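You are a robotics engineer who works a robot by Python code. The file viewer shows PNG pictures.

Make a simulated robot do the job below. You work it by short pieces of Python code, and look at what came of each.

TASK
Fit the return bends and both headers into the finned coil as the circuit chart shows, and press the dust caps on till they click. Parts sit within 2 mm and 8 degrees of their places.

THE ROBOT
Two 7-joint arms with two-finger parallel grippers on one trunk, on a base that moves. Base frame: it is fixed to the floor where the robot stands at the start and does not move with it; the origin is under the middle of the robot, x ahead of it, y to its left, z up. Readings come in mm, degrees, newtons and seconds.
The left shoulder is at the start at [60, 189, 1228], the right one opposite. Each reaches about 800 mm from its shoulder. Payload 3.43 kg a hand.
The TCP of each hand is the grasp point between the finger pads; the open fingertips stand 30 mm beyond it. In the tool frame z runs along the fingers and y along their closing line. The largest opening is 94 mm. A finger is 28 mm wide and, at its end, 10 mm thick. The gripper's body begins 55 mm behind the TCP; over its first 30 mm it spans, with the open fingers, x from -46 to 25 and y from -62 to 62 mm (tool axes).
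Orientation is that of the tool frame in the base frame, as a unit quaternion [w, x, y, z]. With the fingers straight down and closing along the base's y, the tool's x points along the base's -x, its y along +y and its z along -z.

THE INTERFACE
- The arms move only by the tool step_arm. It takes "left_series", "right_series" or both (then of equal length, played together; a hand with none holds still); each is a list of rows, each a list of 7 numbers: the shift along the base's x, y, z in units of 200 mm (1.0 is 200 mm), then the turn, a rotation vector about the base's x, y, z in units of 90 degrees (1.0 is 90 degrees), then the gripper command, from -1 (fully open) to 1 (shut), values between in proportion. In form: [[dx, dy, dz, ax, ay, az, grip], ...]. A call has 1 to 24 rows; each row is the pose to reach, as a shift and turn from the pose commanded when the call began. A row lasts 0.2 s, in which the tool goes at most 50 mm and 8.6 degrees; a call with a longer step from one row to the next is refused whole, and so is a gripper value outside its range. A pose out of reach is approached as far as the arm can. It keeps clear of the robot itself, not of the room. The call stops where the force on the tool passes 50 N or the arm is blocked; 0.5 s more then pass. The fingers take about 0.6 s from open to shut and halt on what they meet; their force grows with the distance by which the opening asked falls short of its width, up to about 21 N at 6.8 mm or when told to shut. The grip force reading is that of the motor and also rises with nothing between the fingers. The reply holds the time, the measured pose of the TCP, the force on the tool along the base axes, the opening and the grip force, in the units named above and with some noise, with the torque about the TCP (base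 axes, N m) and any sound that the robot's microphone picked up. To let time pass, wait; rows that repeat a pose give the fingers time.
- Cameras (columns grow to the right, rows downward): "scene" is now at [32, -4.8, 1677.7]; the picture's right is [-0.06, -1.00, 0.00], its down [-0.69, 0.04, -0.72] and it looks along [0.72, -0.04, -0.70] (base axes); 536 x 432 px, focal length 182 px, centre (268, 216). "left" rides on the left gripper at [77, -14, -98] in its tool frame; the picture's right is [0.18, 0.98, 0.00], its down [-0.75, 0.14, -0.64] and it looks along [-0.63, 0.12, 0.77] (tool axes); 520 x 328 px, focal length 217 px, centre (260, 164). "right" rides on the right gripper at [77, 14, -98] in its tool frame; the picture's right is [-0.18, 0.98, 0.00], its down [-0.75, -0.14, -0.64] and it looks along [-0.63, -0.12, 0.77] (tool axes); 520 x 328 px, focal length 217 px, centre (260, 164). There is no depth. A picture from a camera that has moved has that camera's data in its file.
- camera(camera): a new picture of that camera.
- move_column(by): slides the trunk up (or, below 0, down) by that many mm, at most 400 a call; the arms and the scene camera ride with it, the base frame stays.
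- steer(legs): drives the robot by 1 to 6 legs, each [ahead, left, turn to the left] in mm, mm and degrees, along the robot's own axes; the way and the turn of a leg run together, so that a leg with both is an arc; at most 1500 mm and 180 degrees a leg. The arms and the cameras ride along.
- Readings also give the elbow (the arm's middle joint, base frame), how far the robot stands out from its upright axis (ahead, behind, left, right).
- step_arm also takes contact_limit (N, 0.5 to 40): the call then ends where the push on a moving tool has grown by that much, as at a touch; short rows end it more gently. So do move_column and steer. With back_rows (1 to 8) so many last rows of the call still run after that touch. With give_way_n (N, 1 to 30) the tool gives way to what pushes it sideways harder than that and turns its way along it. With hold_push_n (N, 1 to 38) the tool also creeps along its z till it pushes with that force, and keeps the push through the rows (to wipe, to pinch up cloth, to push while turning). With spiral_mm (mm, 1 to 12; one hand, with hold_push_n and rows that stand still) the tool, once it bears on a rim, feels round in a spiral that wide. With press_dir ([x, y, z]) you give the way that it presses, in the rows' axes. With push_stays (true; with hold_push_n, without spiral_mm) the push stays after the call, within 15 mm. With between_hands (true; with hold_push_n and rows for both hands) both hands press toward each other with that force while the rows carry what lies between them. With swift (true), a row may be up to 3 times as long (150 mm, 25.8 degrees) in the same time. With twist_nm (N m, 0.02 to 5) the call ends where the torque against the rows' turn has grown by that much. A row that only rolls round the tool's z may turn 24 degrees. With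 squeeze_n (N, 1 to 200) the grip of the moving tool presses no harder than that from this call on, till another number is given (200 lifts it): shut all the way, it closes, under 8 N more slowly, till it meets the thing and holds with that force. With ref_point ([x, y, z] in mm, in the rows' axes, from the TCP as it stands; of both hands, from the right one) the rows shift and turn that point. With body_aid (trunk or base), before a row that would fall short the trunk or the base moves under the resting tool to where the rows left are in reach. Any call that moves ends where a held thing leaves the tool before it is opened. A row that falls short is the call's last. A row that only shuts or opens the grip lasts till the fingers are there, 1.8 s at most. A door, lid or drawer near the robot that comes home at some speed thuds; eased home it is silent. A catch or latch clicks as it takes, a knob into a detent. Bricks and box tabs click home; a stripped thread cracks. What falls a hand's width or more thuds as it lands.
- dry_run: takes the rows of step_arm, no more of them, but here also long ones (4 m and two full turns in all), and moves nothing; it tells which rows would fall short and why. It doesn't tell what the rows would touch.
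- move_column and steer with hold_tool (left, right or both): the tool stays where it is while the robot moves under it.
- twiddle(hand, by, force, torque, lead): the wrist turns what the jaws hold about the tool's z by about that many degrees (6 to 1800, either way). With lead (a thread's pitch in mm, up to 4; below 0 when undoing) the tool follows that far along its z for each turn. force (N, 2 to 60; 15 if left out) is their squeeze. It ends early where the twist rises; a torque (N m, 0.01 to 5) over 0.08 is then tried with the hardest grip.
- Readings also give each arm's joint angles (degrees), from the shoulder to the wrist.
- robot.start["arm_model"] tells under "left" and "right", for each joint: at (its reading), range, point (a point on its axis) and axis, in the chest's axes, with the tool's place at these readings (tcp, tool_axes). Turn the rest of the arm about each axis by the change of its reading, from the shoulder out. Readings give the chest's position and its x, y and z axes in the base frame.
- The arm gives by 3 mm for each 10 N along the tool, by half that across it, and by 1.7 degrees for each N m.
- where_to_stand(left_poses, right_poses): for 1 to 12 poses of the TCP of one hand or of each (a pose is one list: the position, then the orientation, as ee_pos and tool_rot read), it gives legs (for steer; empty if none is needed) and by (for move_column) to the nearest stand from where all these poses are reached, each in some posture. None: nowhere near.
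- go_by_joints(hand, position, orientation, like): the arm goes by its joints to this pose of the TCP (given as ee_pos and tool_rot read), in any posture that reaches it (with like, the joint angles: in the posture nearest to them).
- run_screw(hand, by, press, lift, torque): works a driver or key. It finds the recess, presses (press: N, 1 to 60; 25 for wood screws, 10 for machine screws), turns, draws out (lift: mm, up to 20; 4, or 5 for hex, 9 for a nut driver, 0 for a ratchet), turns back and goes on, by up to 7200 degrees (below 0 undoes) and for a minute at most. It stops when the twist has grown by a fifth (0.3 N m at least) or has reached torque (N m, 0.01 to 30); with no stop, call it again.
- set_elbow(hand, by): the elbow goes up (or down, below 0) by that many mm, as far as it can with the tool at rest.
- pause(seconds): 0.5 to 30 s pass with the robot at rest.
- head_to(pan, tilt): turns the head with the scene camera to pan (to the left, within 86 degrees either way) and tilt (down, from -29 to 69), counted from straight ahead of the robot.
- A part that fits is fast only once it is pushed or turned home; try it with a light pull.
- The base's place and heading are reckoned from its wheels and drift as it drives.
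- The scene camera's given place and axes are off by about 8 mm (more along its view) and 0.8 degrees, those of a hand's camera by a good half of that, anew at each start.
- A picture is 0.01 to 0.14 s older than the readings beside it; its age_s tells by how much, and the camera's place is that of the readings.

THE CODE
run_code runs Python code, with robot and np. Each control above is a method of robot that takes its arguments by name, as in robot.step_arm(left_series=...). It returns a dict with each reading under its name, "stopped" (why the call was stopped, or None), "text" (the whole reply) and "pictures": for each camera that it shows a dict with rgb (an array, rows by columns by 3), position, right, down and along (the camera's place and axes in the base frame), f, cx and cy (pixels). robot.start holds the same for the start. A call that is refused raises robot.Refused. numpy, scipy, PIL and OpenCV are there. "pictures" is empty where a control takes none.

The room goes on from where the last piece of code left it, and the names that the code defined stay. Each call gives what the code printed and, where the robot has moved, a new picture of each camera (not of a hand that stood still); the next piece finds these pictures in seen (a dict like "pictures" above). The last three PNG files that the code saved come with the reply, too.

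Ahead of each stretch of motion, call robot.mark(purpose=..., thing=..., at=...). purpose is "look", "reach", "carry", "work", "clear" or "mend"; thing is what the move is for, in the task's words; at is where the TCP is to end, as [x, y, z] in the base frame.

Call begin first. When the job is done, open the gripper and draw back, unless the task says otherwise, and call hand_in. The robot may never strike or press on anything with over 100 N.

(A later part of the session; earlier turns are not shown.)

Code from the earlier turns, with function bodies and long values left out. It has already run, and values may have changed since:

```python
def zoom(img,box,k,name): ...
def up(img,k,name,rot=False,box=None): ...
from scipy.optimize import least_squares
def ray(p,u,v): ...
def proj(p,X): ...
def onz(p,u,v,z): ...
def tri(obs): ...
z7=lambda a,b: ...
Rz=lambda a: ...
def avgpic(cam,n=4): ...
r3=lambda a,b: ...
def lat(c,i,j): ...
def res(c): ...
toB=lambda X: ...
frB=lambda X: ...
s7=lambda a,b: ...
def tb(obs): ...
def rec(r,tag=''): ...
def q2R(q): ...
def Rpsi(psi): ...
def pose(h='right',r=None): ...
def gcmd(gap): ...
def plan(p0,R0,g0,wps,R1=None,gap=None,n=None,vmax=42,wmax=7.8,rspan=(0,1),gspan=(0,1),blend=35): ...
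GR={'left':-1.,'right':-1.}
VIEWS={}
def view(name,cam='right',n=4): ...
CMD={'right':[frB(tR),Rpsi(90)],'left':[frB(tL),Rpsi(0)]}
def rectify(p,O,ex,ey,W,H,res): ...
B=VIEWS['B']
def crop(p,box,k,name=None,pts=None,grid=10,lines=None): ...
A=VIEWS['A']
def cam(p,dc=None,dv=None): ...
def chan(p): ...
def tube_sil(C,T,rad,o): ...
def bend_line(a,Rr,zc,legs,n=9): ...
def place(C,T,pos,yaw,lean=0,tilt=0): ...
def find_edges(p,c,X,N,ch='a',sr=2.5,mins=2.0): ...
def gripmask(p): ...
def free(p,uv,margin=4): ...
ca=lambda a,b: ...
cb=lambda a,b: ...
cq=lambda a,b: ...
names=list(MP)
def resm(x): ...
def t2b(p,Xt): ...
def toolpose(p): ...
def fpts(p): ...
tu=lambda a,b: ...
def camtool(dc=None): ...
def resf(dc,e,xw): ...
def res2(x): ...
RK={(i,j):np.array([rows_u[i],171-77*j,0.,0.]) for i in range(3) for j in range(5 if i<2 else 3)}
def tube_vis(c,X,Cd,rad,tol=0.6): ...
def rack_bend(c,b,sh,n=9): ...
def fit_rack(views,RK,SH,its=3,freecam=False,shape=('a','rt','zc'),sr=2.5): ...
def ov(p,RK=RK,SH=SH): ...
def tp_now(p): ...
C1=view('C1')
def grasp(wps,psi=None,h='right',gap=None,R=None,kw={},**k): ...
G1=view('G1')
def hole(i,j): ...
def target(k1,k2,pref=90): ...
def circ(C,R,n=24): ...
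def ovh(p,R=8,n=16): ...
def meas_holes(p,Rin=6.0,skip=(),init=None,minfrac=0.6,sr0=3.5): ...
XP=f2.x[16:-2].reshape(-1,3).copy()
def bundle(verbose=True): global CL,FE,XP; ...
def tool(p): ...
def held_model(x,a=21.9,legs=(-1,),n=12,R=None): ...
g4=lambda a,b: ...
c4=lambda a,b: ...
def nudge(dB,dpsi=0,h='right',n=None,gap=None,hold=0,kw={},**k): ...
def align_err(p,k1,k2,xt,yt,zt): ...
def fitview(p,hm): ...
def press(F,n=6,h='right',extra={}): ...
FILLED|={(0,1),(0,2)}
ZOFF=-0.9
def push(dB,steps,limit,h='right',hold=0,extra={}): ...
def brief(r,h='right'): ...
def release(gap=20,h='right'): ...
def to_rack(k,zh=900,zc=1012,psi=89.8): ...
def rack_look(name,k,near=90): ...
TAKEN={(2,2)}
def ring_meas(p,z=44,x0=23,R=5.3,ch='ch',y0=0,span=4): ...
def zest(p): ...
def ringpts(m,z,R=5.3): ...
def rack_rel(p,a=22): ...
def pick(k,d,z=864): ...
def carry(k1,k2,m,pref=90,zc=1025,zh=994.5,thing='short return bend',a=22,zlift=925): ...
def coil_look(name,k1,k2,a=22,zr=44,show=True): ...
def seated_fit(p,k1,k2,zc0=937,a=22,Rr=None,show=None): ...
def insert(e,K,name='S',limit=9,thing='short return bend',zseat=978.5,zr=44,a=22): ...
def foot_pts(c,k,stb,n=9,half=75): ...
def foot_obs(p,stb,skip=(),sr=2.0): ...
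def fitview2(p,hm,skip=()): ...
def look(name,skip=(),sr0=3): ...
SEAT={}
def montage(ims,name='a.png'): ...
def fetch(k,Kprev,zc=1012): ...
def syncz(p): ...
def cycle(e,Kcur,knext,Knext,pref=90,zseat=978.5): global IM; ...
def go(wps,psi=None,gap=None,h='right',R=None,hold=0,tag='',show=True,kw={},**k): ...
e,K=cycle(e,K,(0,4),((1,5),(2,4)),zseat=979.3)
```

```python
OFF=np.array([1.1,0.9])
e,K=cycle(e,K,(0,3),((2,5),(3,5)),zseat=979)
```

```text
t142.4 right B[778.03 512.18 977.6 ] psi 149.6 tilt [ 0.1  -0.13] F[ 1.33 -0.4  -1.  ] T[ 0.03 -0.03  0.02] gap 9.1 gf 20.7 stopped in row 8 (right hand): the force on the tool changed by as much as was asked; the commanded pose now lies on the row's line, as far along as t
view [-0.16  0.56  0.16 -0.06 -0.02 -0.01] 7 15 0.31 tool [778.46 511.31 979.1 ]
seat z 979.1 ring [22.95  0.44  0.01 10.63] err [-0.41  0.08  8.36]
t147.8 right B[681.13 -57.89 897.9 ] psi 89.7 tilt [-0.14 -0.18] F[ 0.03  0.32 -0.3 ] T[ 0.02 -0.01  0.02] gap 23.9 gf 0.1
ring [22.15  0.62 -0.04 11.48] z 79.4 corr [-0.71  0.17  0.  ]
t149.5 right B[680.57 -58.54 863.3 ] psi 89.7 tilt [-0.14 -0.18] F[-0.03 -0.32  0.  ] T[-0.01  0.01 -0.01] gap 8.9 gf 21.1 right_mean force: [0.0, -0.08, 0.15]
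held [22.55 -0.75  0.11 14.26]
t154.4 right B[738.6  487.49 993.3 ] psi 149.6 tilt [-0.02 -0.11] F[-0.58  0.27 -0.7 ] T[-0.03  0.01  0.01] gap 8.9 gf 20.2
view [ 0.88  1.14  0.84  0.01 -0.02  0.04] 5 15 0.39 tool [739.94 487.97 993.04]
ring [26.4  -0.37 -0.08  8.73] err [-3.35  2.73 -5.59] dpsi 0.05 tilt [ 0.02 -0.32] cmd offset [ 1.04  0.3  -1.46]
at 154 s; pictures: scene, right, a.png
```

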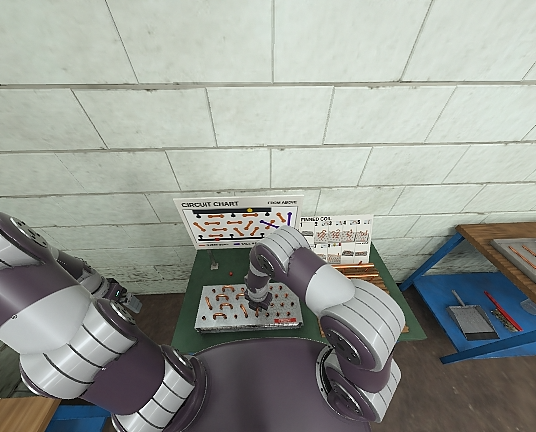

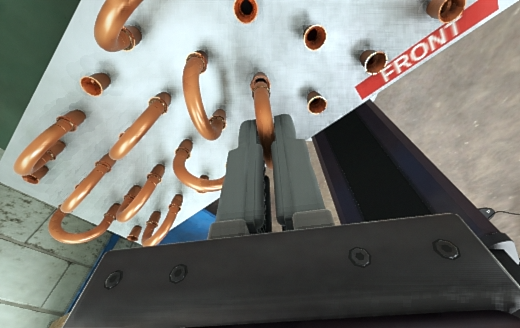

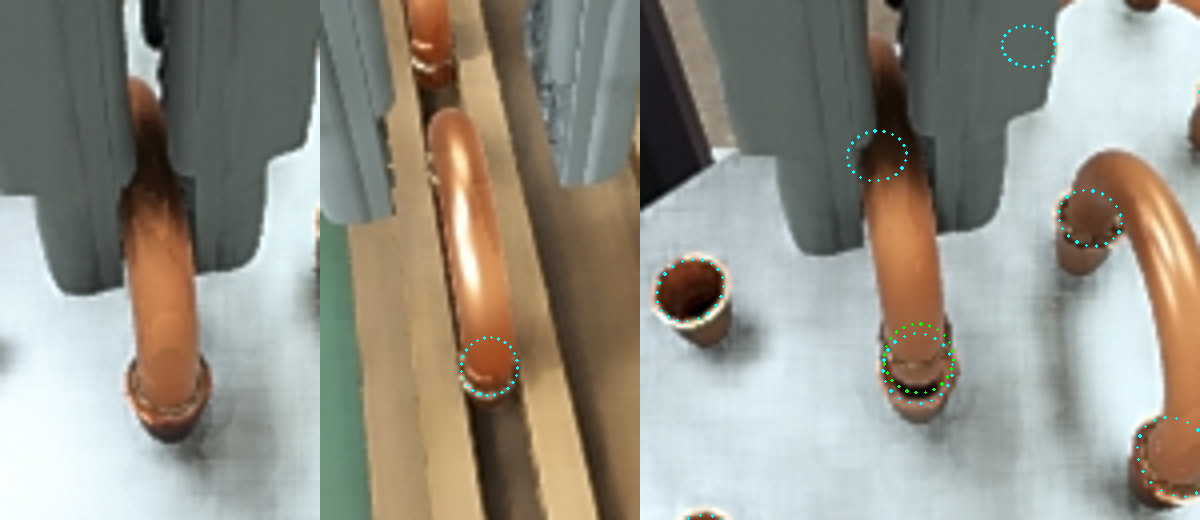

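```python
HELD={'m':np.array([22.55,-0.75])}
def pick(k,d,z=864):
    p=toB(CMD['right'][0]);r=grasp([[p[0]+d[0],p[1]+d[1],z]]);TAKEN.add(k)
    g=view('G');m=ring_meas(g,44,22.7,ch='a',span=2);print('held',m);HELD['m']=m;return m
def held_err(p,K,a=22,zr=44):
    m=ring_meas(p,zr,HELD['m'][0],span=0.9)
    e,dps,tl=align_err(p,*K,m[0]-0.45-a,m[1],zr+12)
    print('ring',m,'err',e,'dpsi',round(dps,2),'tilt',tl,'cmd offset',tool(p)[0]-toB(CMD['right'][0]));return e,dps,m
def insert(e,K,name='S',limit=9,thing='short return bend',zseat=978.5,zr=44,a=22):
    z0=CMD['right'][0][2]+ZOFF;D=z0-zseat
    robot.mark(purpose='work',thing=thing,at=[*CMD['right'][0][:2].tolist(),zseat])
    steps=np.r_[1.5,np.linspace(4,D-1,max(2,int(round((D-5)/3.2))+1)),D+1.2,D+3.4,D+5.6,D+7.8]
    r=push(e[:2],steps,limit)
    p=look(name,K);o=tool(p)[0];print('seat z',round(o[2],2));m=held_err(p,K,a,zr)[2]
    return p,o[2],m
def cycle(e,Kcur,knext,Knext,pref=90,zseat=978.5):
    global IM;IM=[]
    assert np.abs(e[:2]).max()<2.5
    p,z,m=insert(e,Kcur,'S%d%d'%Kcur[0],zseat=zseat);SEAT[Kcur]=z
    CMD['right'][0][2]=z-ZOFF-0.3
    IM.append(crop(p,(215,140,295,270),4,grid=0));montage(IM)
    assert abs(z-zseat)<1.8,'check the depth'
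    m=fetch(knext,Kcur)
    r=carry(*Knext,m,zc=1034,pref=pref)
    p=look('H%d%d'%Knext[0],Knext);e,dps,m=held_err(p,Knext);syncz(p)
    IM.append(crop(p,(190,150,330,280),4,pts=ovh(p,6.0,20)+[('lime',ringpts(m,44))],grid=0));montage(IM)
    return e,Knext
p=VIEWS['H25'];e,dps,m=held_err(p,K)
crop(p,(225,200,295,270),9,'a.png',pts=ovh(p,6.0,20)+[('lime',ringpts(m,44))])
```

```text
ring [22.55 -0.36 -0.07  6.71] err [-0.02  0.79 -5.57] dpsi 0.05 tilt [ 0.02 -0.32] cmd offset [ 1.04  0.3  -0.9 ]
at 154 s; pictures: a.png
```

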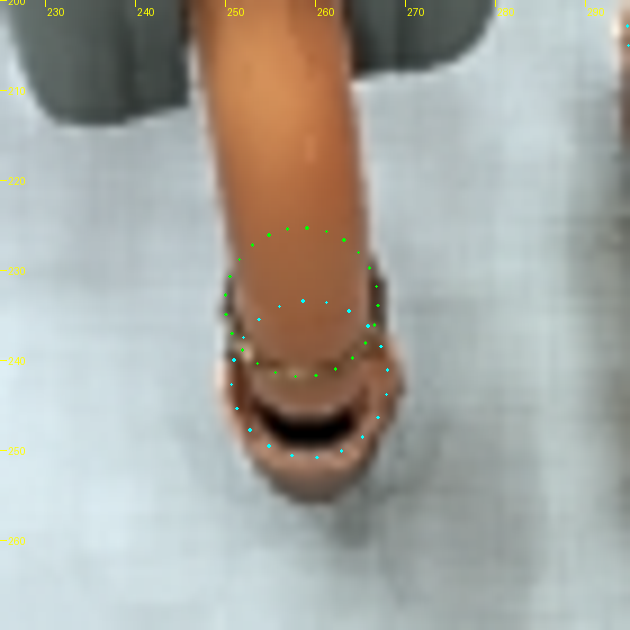

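```python
OFF=np.array([1.0,0.5])
e,K=cycle(e,K,(0,2),((1,7),(2,6)),zseat=978)
```

```text
t156.6 right B[739.76 489.11 978.3 ] psi 149.6 tilt [ 0.08 -0.24] F[-0.47  1.12  0.4 ] T[-0.02  0.01 -0.04] gap 8.9 gf 21.0 stopped in row 8 (right hand): the force on the tool changed by as much as was asked; the commanded pose now lies on the row's line, as far along as t
view [-0.39 -0.35 -0.88 -0.11 -0.   -0.13] 4 16 0.4 tool [740.41 489.43 978.06]
seat z 978.06
ring [22.55  0.03  0.02  8.75] err [-0.28 -0.35  9.4 ] dpsi 0.04 tilt [ 0.01 -0.29] cmd offset [ 1.52  0.97 -0.97]
t161.4 right B[680.88  18.56 899.8 ] psi 90.1 tilt [-0.14 -0.18] F[-0.61 -0.46 -0.5 ] T[-0.01 -0.01 -0.01] gap 24.0 gf 0.0
ring [22.1   0.48 -0.31 11.73] z 79.9 corr [-0.52  0.21 -0.  ]
t163.1 right B[680.44  18.25 862.2 ] psi 90.1 tilt [-0.3 -0.2] F[ 0.35 -1.05  0.5 ] T[-0.04 -0.01  0.01] gap 8.8 gf 20.6 right_mean force: [-0.02, -0.08, -0.01]
held [23.4  -0.44  0.01 14.43]
t167.5 right B[775.85 421.88 992.2 ] psi 149.6 tilt [ 0.11 -0.02] F[ 0.19 -0.78 -0.3 ] T[0.01 0.02 0.01] gap 8.8 gf 20.5
view [-0.21 -0.13 -1.03  0.12  0.    0.02] 7 12 0.32 tool [777.19 422.96 993.04]
ring [23.25 -0.2  -0.11 11.53] err [-0.1  -0.31 -5.57] dpsi 0.23 tilt [0.1  0.09] cmd offset [ 1.1   0.59 -1.46]
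at 168 s; pictures: scene, right, a.png
```

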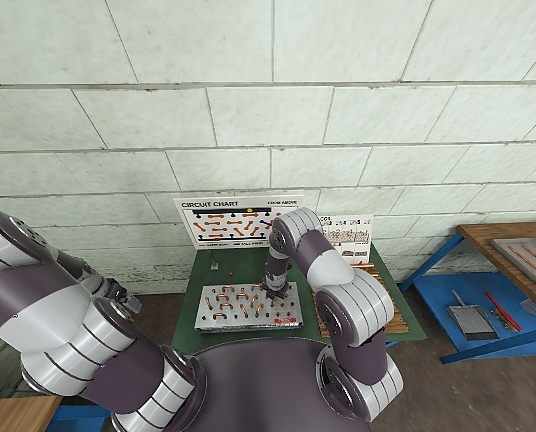

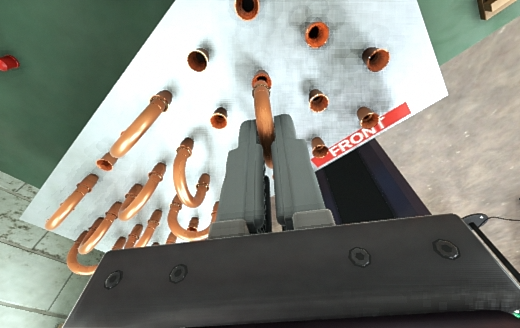

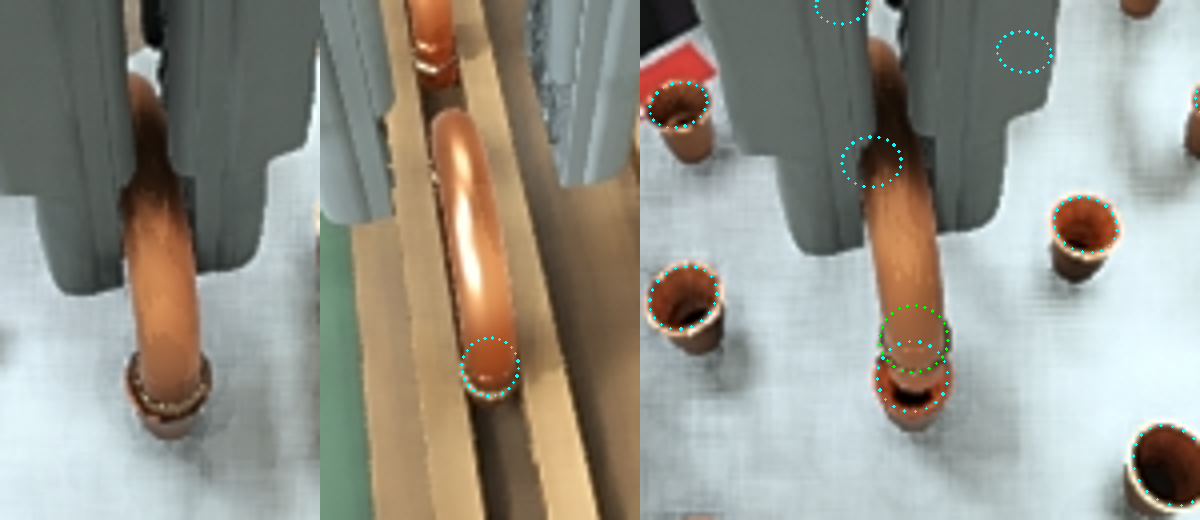

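```python
e,K=cycle(e,K,(0,1),((0,7),(1,8)),zseat=978)
```

```text
t169.7 right B[776.32 422.5  978.3 ] psi 149.5 tilt [ 0.11 -0.02] F[-0.14  0.17 -0.1 ] T[-0.02 -0.   -0.01] gap 8.8 gf 21.2 stopped in row 9 (right hand): the force on the tool changed by as much as was asked; the commanded pose now lies on the row's line, as far along as t
view [ 1.05 -0.75  0.34  0.03  0.02  0.03] 6 11 0.38 tool [777.39 422.93 978.02]
seat z 978.02
ring [23.25  0.4   0.02  8.27] err [0.03 0.25 9.45] dpsi 0.25 tilt [0.09 0.08] cmd offset [ 1.4   0.87 -1.23]
t174.3 right B[681.84  95.1  900.2 ] psi 90.1 tilt [-0.05 -0.25] F[-0.14  0.58 -0.1 ] T[-0.04 -0.01  0.02] gap 24.0 gf 0.1
ring [23.35  0.77 -0.05 12.09] z 80.0 corr [-0.88 -1.05  0.01]
t176.1 right B[681.56  94.11 864.2 ] psi 89.8 tilt [-0.23 -0.11] F[ 0.38 -0.73  0.  ] T[0.01 0.   0.03] gap 8.7 gf 21.1 right_mean force: [0.24, 0.05, 0.41]
held [22.55 -0.08 -0.01 14.96]
t180.3 right B[814.63 376.88 992.9 ] psi 29.6 tilt [-0.17 -0.19] F[ 0.14 -0.17  0.6 ] T[-0.01 -0.03  0.01] gap 8.7 gf 20.2
view [ 0.61 -0.03 -0.64 -0.07  0.01 -0.08] 5 12 0.3 tool [815.99 377.91 993.88]
ring [22.5  -0.05 -0.09 11.97] err [-0.    0.56 -6.41] dpsi 0.12 tilt [-0.1  -0.11] cmd offset [ 1.05  0.05 -0.62]
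at 180 s; pictures: scene, right, a.png
```

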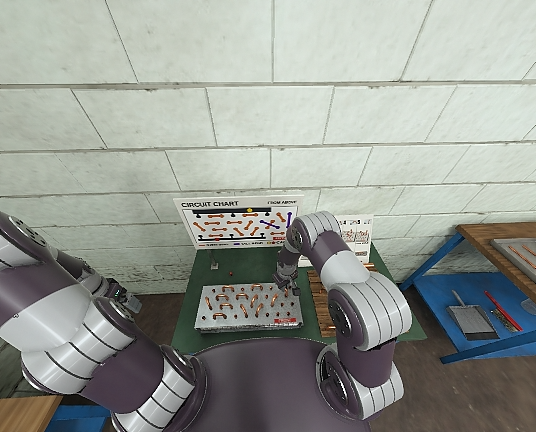

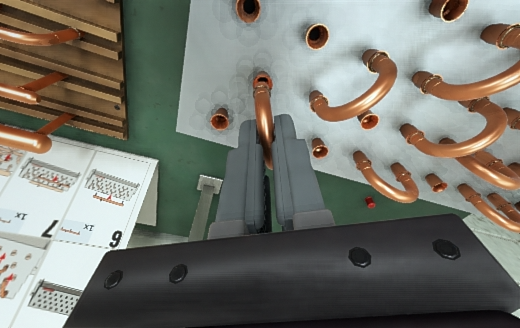

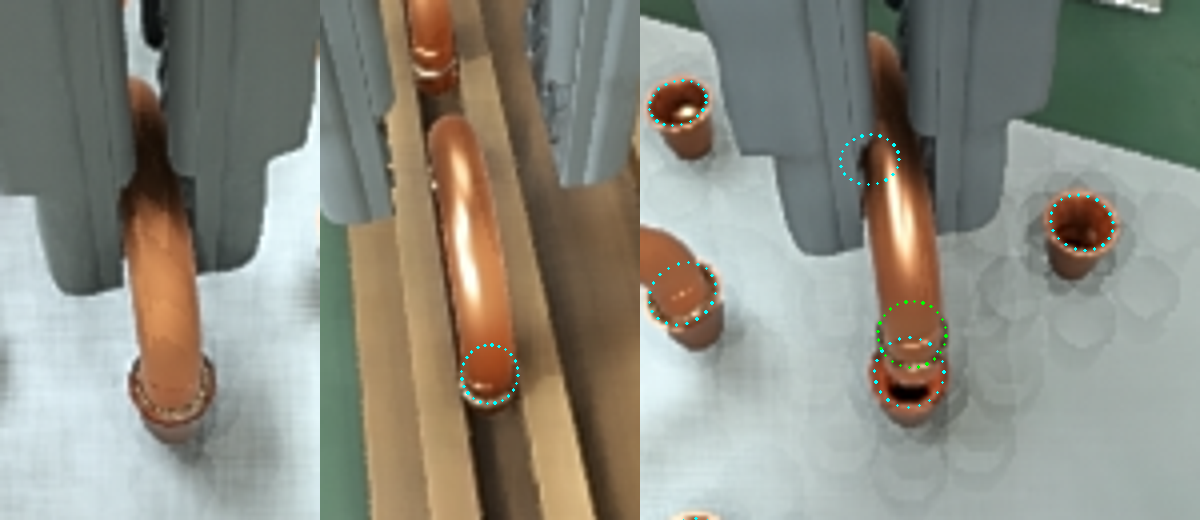

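```python
e,K=cycle(e,K,(0,0),((3,7),(3,8)),zseat=978.2)
```

```text
t182.4 right B[814.7  379.58 978.7 ] psi 29.6 tilt [-0.17 -0.19] F[0.78 0.19 0.7 ] T[-0.01 -0.02  0.  ] gap 8.7 gf 21.5 stopped in row 8 (right hand): the force on the tool changed by as much as was asked; the commanded pose now lies on the row's line, as far along as t
view [ 1.15  1.2  -0.88  0.02  0.07  0.02] 5 12 0.28 tool [815.6  378.47 978.8 ]
seat z 978.8
ring [22.35 -0.05  0.01 11.99] err [ 0.26 -0.04  8.66] dpsi 0.1 tilt [-0.12 -0.14] cmd offset [ 0.67  0.04 -0.49]
t187.1 right B[682.82 171.13 900.3 ] psi 89.7 tilt [0. 0.] F[-0.22  0.05 -0.3 ] T[-0.04  0.02  0.03] gap 23.6 gf 0.1
ring [24.35  0.61 -0.03  9.03] z 80.3 corr [-0.62 -1.96  0.  ]
t188.8 right B[681.9  169.37 863.8 ] psi 89.7 tilt [-0.07 -0.09] F[-0.28 -0.99  0.4 ] T[-0.01  0.02  0.03] gap 8.8 gf 21.7 right_mean force: [0.08, -0.23, -0.06]
held [22.    0.55 -0.14 15.64]
t191.5 right B[720.35 389.63 993.6 ] psi 89.7 tilt [-0.07 -0.09] F[-0.82  0.01  0.1 ] T[0.01 0.02 0.02] gap 8.8 gf 20.8
view [ 0.67  0.17 -0.58 -0.02  0.   -0.06] 4 9 0.25 tool [721.17 389.87 993.92]
ring [22.    0.61 -0.06 14.95] err [ 0.23 -0.44 -6.46] dpsi -0.07 tilt [-0.1  -0.13] cmd offset [ 1.32  1.06 -0.58]
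at 191 s; pictures: scene, right, a.png
```

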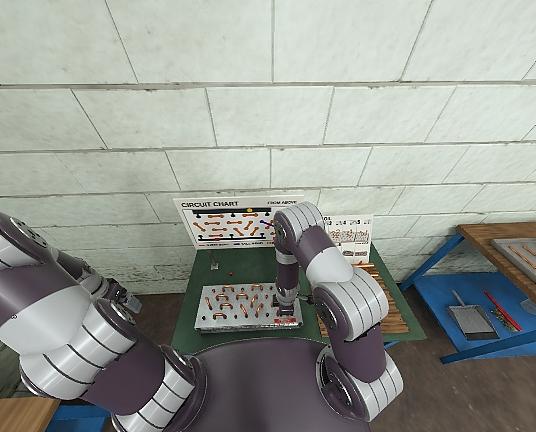

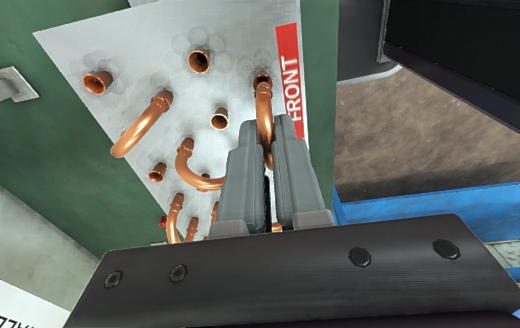

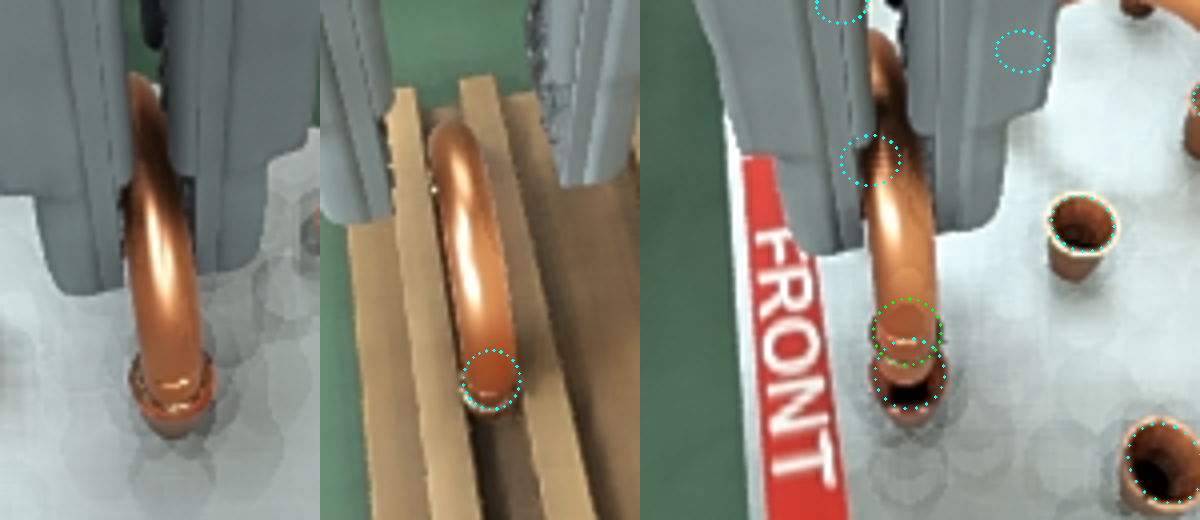

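```python
p,z,m=insert(e,K,'S37',zseat=978.3);SEAT[K]=z;CMD['right'][0][2]=z-ZOFF-0.3
im0=crop(p,(215,140,295,270),4,grid=0)
print(tri([(cam(G1),*g4(1438,680)),(cam(C1),*c4(958,740)),(cam(B),*cb(1135,1277))]))
print(tri([(cam(G1),*g4(1258,264)),(cam(C1),*c4(822,380)),(cam(VIEWS['C2']),*c4(945,730))]))
TK={0:np.array([845.8,155.,0,0]),1:np.array([845.3,46.,0,0])}
TS=dict(a=38.1,R=20.,rt=4.8,zc=843.,legs=[-5,-10,-15])
c=cam(A)
print(onz(c,*ca(440,553),863),onz(c,*ca(845,495),863))
montage([im0,crop(A,(320,160,470,225),6,pts=ov(A,TK,TS))]);crop(G1,(280,100,430,300),5,'b.png',pts=ov(G1,TK,TS))
```

```text
t193.7 right B[721.16 390.54 978.8 ] psi 89.7 tilt [-0.07 -0.09] F[-0.34  0.12 -0.3 ] T[-0.01  0.01  0.03] gap 8.8 gf 21.2 stopped in row 9 (right hand): the force on the tool changed by as much as was asked; the commanded pose now lies on the row's line, as far along as t
view [ 0.63  0.71 -0.25  0.   -0.03 -0.02] 4 8 0.28 tool [721.9  389.55 977.94]
seat z 977.94
ring [22.1   0.43  0.07 10.82] err [-0.57 -0.03  9.52] dpsi -0.09 tilt [-0.23 -0.11] cmd offset [ 1.84  1.17 -1.89]
(array([844.89, -34.91, 815.39]), [array([-1.5, -0.4]), array([-0.1, -1.5]), array([0.6, 1.1])])
(array([842.82,  40.65, 819.26]), [array([ 0.6, -0.2]), array([ 1.1, -0.2]), array([-2.2,  0.3])])
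[851.4  136.52 863.  ] [848.7    4.58 863.  ]
at 194 s; pictures: scene, right, a.png, b.png
```

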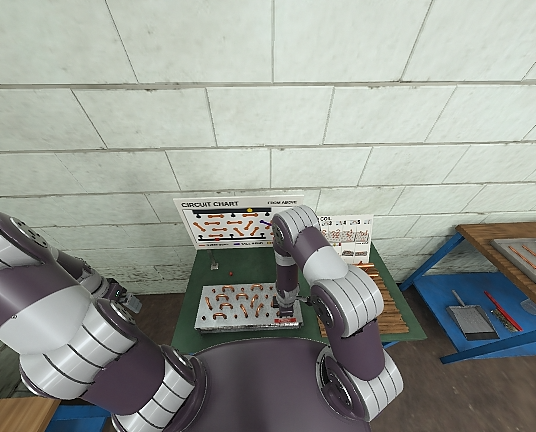

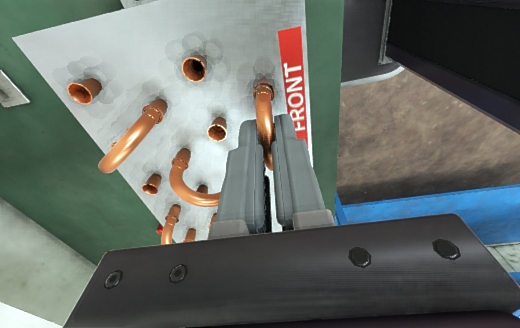

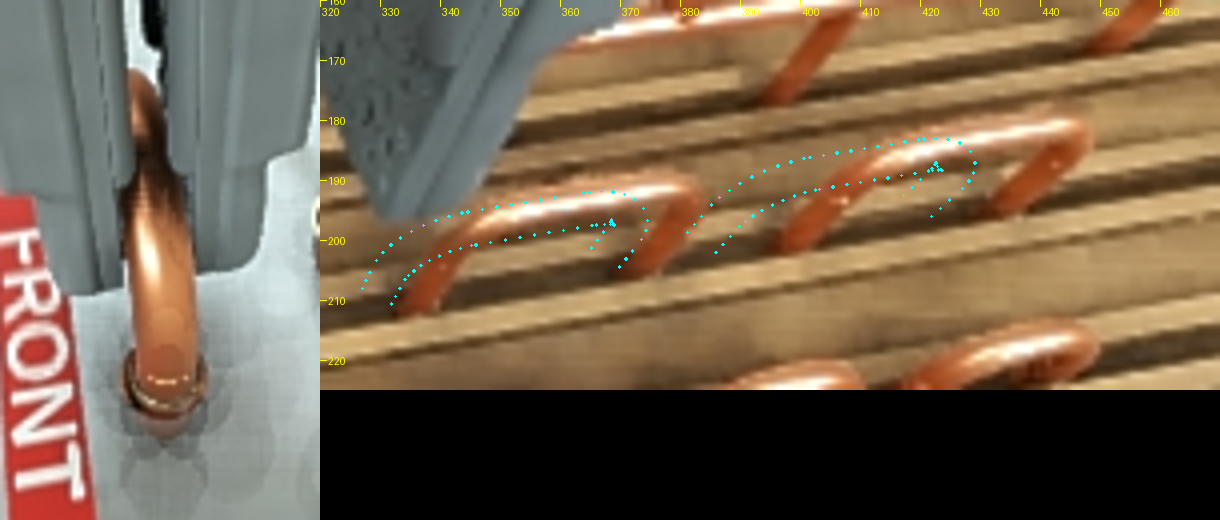

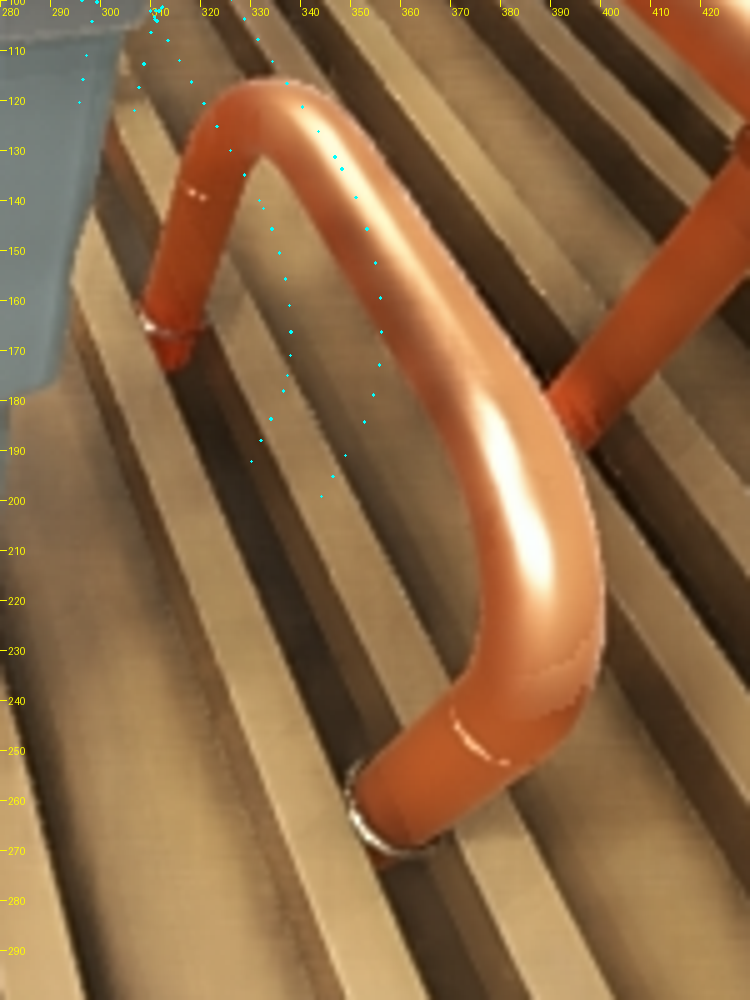

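```python
TK={0:np.array([845.8,138.,0,0]),1:np.array([845.3,7.,0,0])}
TS=dict(a=38.1,R=18.,rt=4.8,zc=848.,legs=[-5,-10,-15,-20])
f,cnt=fit_rack(['A','B','Q','C1','G1','C2'],TK,TS,shape=('R','zc'),its=3,sr=5)
f,cnt=fit_rack(['A','B','Q','C1','G1','C2'],TK,TS,shape=('R','zc','rt','a'),its=3,sr=2.5)
print(TS,TK,cnt)
montage([crop(A,(320,160,470,225),5,pts=ov(A,TK,TS)),crop(G1,(280,100,430,300),4,pts=ov(G1,TK,TS))])
for n,X in zip(names,XP): 
    if n.startswith('th'): print(n,X)
crop(B,(290,140,520,328),6,'b.png');crop(VIEWS['C2'],(330,60,520,328),5,'c.png')
```

```text
Traceback (most recent call last):
  File "code51", line 4, in <module>
    f,cnt=fit_rack(['A','B','Q','C1','G1','C2'],TK,TS,shape=('R','zc'),its=3,sr=5)
          ~~~~~~~~^^^^^^^^^^^^^^^^^^^^^^^^^^^^^^^^^^^^^^^^^^^^^^^^^^^^^^^^^^^^^^^^
  File "code16", line 35, in fit_rack
    f=least_squares(rs,x0,loss='soft_l1');sh,bs=unpack(f.x);SH.update(sh)
  File "code16", line 32, in rs
    X=rack_bend(cs[vn],bs[ki],sh)[0][ok];o.append(((proj(cs[vn],X)-e)*nn).sum(1)/0.3)
      ~~~~~~~~~~~~~~~~~~~~~~~~~~~~~~^^^^
IndexError: boolean index did not match indexed array along axis 0; size of axis is 52 but size of corresponding boolean axis is 70
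at 194 s; pictures: none, as the robot has not moved
```

```python
def onu(c,uv,u):
    o,d=ray(c,*uv);return o+d*(u-o[0])/d[0]
for v,pts in(('G1',[(355,148),(370,172),(313,165),(358.5,261),(381,240)]),('C1',[(334,186),(345,210),(305,193),(340,279)]),('C2',[(336,278),(312.5,212)])):
    print(v,[onu(cam(VIEWS[v]),tu(*q),845.3).round(1).tolist() for q in pts])
print([onu(cam(A),ca(*q),845.3).round(1).tolist() for q in [(440,553),(845,495),(283,660),(497,625),(660,598),(868,562)]])
for n,X in zip(names,XP): 
    if n.startswith('th'): print(n,X)
crop(B,(290,140,520,328),6,'b.png');crop(VIEWS['C2'],(330,60,520,328),5,'c.png')
```

```text
G1 [[845.3, 12.2, 868.9], [845.3, -3.5, 868.6], [845.3, 46.4, 813.3], [845.3, -30.1, 816.6], [845.3, -29.3, 848.6]]
C1 [[845.3, 13.9, 873.6], [845.3, -3.3, 872.8], [845.3, 44.7, 815.8], [845.3, -31.1, 820.7]]
C2 [[845.3, 44.7, 810.4], [845.3, 98.0, 813.4]]
[[845.3, 144.3, 874.9], [845.3, 11.7, 869.7], [845.3, 176.0, 820.6], [845.3, 102.7, 819.4], [845.3, 44.7, 818.8], [845.3, -31.2, 819.2]]
thinstub [901.8   82.57 918.02]
thickstub [956.79 -50.82 922.31]
thinR [ 899.24 -128.17  874.71]
thickR [ 951.58 -123.38  884.22]
thickL [956.27 160.35 878.57]
at 194 s; pictures: b.png, c.png
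```

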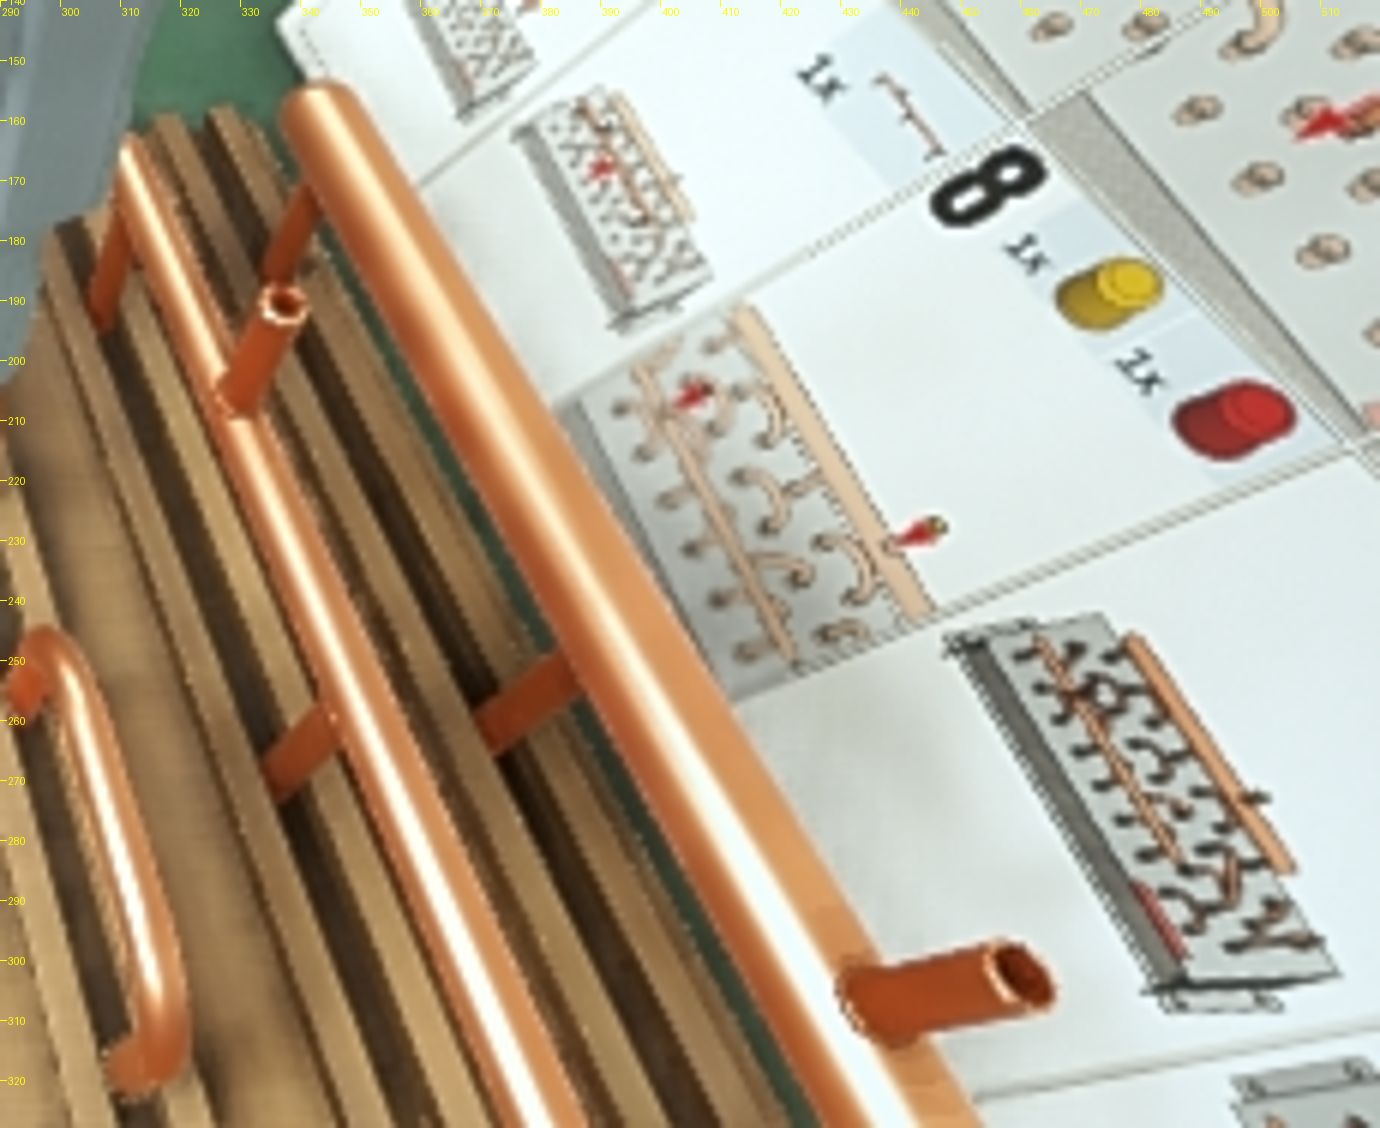

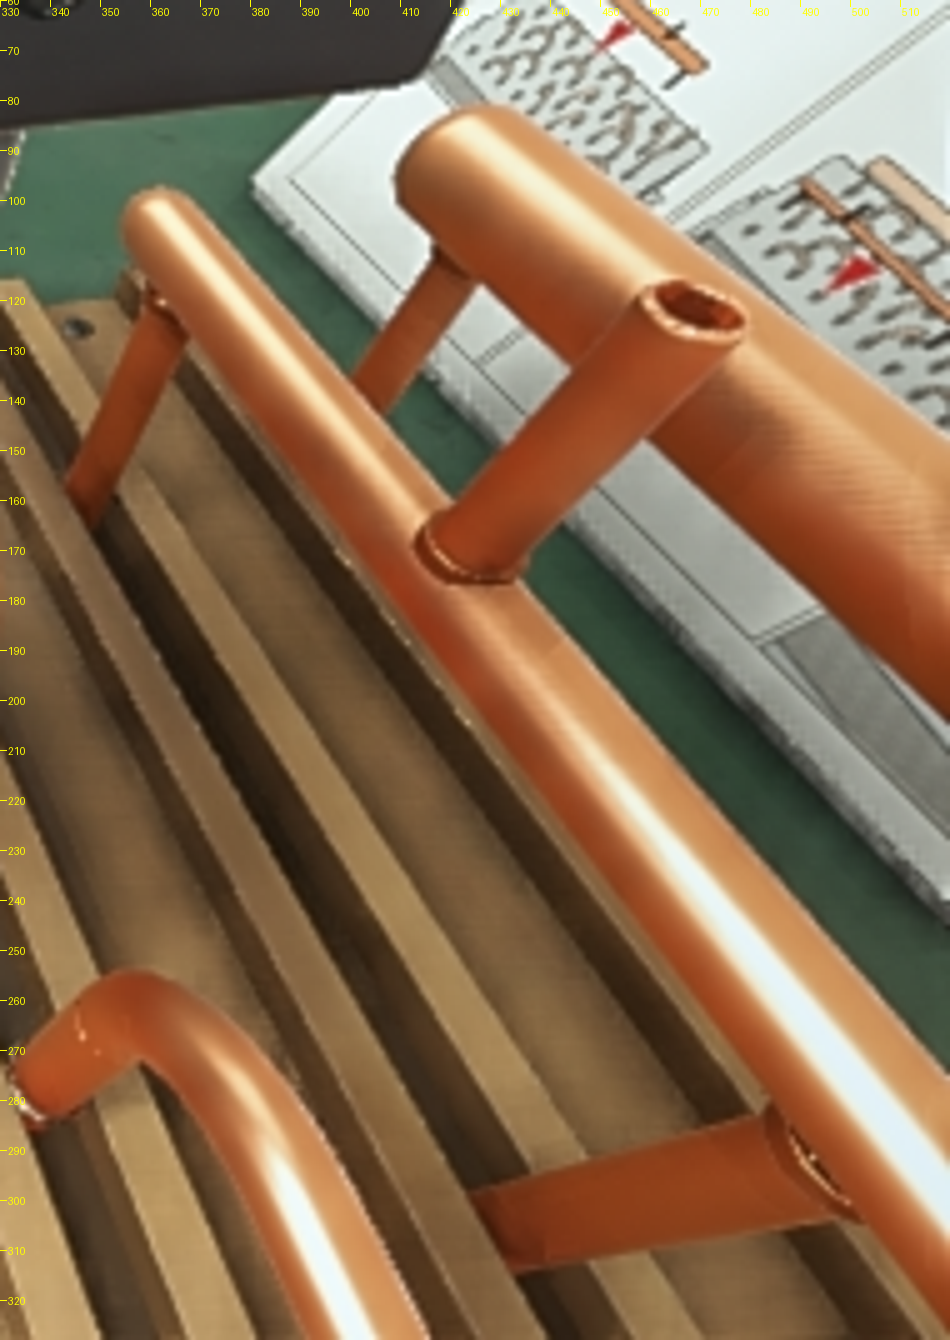

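```python
TK={0:np.array([845.8,139.5,0,0]),1:np.array([845.3,7.,0,0])}
TS=dict(a=38.1,R=20.,rt=4.8,zc=851.,legs=[-5,-10,-15,-20,-25])
f,cnt=fit_rack(['A','B','Q','C1','G1','C2'],TK,TS,shape=('R','zc'),its=4,sr=3)
print(TS,TK,cnt)
def hdr_line(hs):
    xs=np.linspace(-135,135,28);C=[[x,0,0] for x in xs];T=[[1,0,0]]*len(xs);Rr=[hs['R']]*len(xs)
    for x in(-132,0,132):
        for z in(-20,-28,-36,-44): C.append([x,0,z]);T.append([0,0,1]);Rr.append(4.76)
    for z in(18,24,30,36): C.append([hs['sx'],0,z]);T.append([0,0,1]);Rr.append(hs['rs'])
    return np.array(C,float),np.array(T,float),np.array(Rr)[:,None]
def hdr_sil(c,x,hs):
    C,T,Rr=hdr_line(hs);C,T=place(C,T,x[:3],x[3],x[4],x[5]);return tube_sil(C,T,Rr,c['position'])
def fit_hdr(cs,x,hs,its=4,sr=3,ch='a',free_=('R','rs','sx'),pri=[5,5,5,1,2,.5],zmin=None):
    x=np.array(x,float);xp=x.copy();hs=dict(hs)
    for it in range(its):
        obs=[]
        for p,c in cs:
            X,N=hdr_sil(c,x,hs);e,nn,ok,g=find_edges(p,c,X,N,ch,sr=sr,mins=2.5);ok&=free(p,e)&((X-c['position'])@c['along']>25)
            if zmin: ok&=X[:,2]>zmin
            obs.append((c,ok,e,nn))
        def rs(y):
            h=dict(hs);h.update(zip(free_,y[6:]))
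            return np.concatenate([((proj(c,hdr_sil(c,y[:6],h)[0])-e)*nn).sum(1)[ok]/.3 for c,ok,e,nn in obs]+[(y[:6]-xp)/pri])
        f=least_squares(rs,np.r_[x,[hs[k] for k in free_]],loss='cauchy');x=f.x[:6];hs.update(zip(free_,f.x[6:]))
    return x,hs,[int(o[1].sum()) for o in obs],np.median(np.abs(f.fun))*.3
vs=[(VIEWS[v],cam(VIEWS[v])) for v in('A','B','Q','C1','G1','C2')]
HT=fit_hdr(vs,[900.5,16.5,875,89.7,0,0],dict(R=6.3,rs=4.76,sx=66),zmin=825);print(HT)
HK=fit_hdr(vs,[955.5,15.5,880,89.7,0,0],dict(R=11,rs=4.76,sx=-66),zmin=825);print(HK)
def ovH(p): c=cam(p);return [('cyan',proj(c,hdr_sil(c,H[0],H[1])[0])) for H in(HT,HK)]+[('lime',q) for _,q in ov(p,TK,TS)]
montage([crop(A,(330,100,500,225),5,pts=ovH(A)),crop(VIEWS['C2'],(300,60,520,328),3,pts=ovH(VIEWS['C2']))]);crop(B,(280,140,480,328),5,'b.png',pts=ovH(B))
```

```text
{'a': 38.1, 'R': np.float64(22.85795151893066), 'rt': 4.8, 'zc': np.float64(845.5149993958594), 'legs': [-5, -10, -15, -20, -25]} {0: array([846.23, 137.29,   0.16,  -0.1 ]), 1: array([845.74,   7.29,  -0.32,   1.46])} {0: [('A', 33), ('B', 14), ('C2', 26)], 1: [('A', 41), ('B', 49), ('Q', 52), ('C1', 61), ('G1', 67), ('C2', 31)]}
(array([900.84,  16.1 , 874.07,  89.9 ,   0.67,  -0.3 ]), {'R': np.float64(6.467076566695), 'rs': np.float64(4.492304209180236), 'sx': np.float64(66.59362658834196)}, [50, 62, 29, 45, 20, 47], np.float64(0.673903935617361))
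(array([955.84,  15.61, 879.53,  89.92,   0.06,  -0.5 ]), {'R': np.float64(10.72271203857943), 'rs': np.float64(4.286131621211632), 'sx': np.float64(-65.89978715884719)}, [52, 64, 28, 36, 15, 24], np.float64(0.40227106290160713))
at 194 s; pictures: a.png, b.png
```

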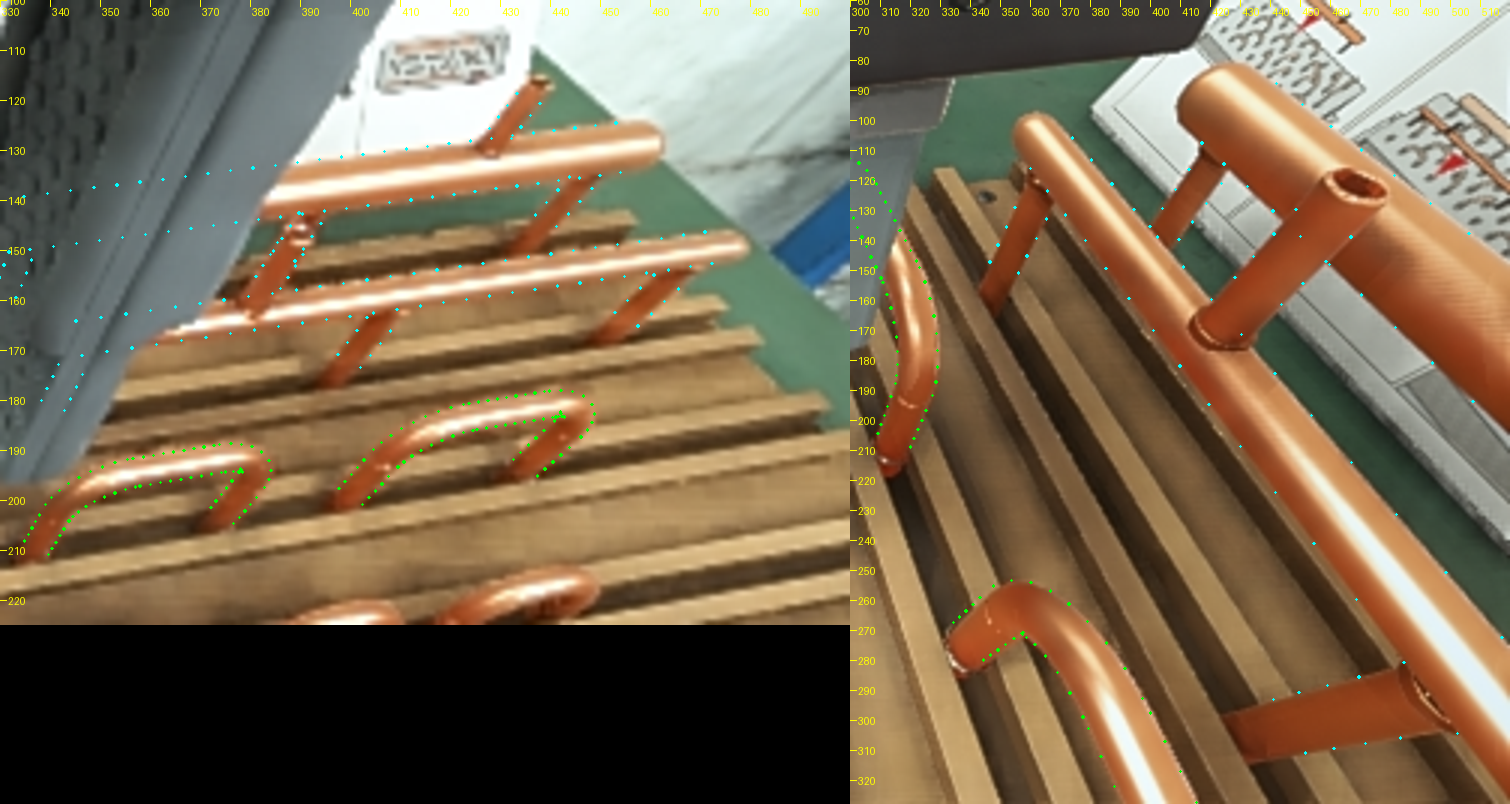

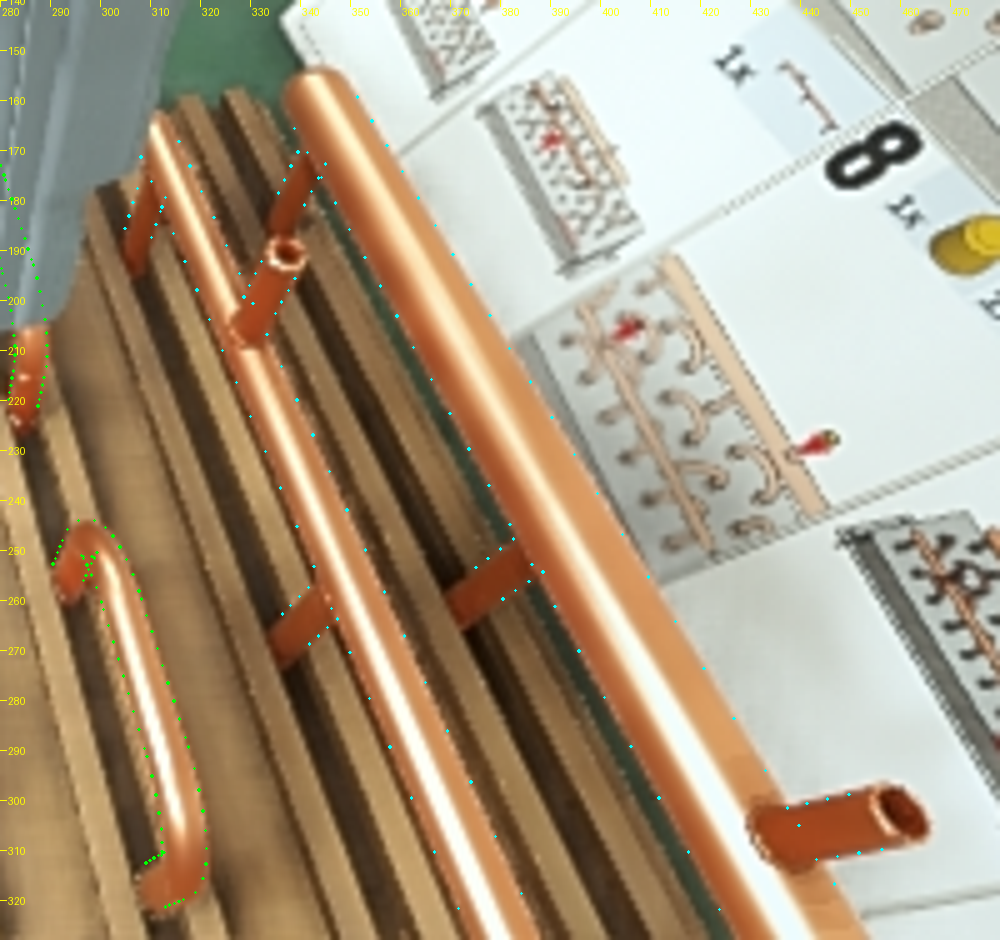

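```python
FILLED.update(K)
def to_tall(i,zc=1015,zh=925):
    b=TK[i];p=toB(CMD['right'][0])
    robot.mark(purpose='clear',thing='return bend',at=[*CMD['right'][0][:2].tolist(),zc])
    release(19)
    robot.mark(purpose='reach',thing='tall return bend',at=frB([b[0],b[1],889]).tolist())
    wm=max(min(p[1]-60,290),b[1]+70);um=b[0]+(p[0]-b[0])*(wm-b[1])/(p[1]-b[1])
    r=go([[p[0],p[1],zc],[um,wm,zc],[b[0]-.5,b[1],zh+50],[b[0]-.5,b[1],zh]],psi=89.7,gap=24,blend=[22,70,30],rspan=(0.15,0.85),gspan=(0.2,0.5),vmax=47)
    p=view('CT%d'%i);d,m,z=rack_rel(p,38.1)
    sub={i:TK[i].copy()};fit_rack(['CT%d'%i],sub,dict(TS),shape=('rt',));print(sub,sub[i][:2]-toolpose(p)[0][:2])
    crop(p,(170,140,370,328),5,'a.png',pts=[('lime',ringpts(m,z))]+ov(p,sub,TS));return p,d
p,d=to_tall(1)
```

```text
t198.4 right B[845.61   5.35 923.6 ] psi 89.7 tilt [ 0.09 -0.07] F[ 0.12 -0.07 -0.1 ] T[-0.01 -0.    0.03] gap 23.8 gf 0.1
ring [38.15  1.23  0.4   6.09] z 104.7 corr [-1.31  0.34  0.  ]
{1: array([845.8 ,   7.49,  -0.28,   0.11])} [-1.1   0.23]
at 198 s; pictures: scene, right, a.png
```

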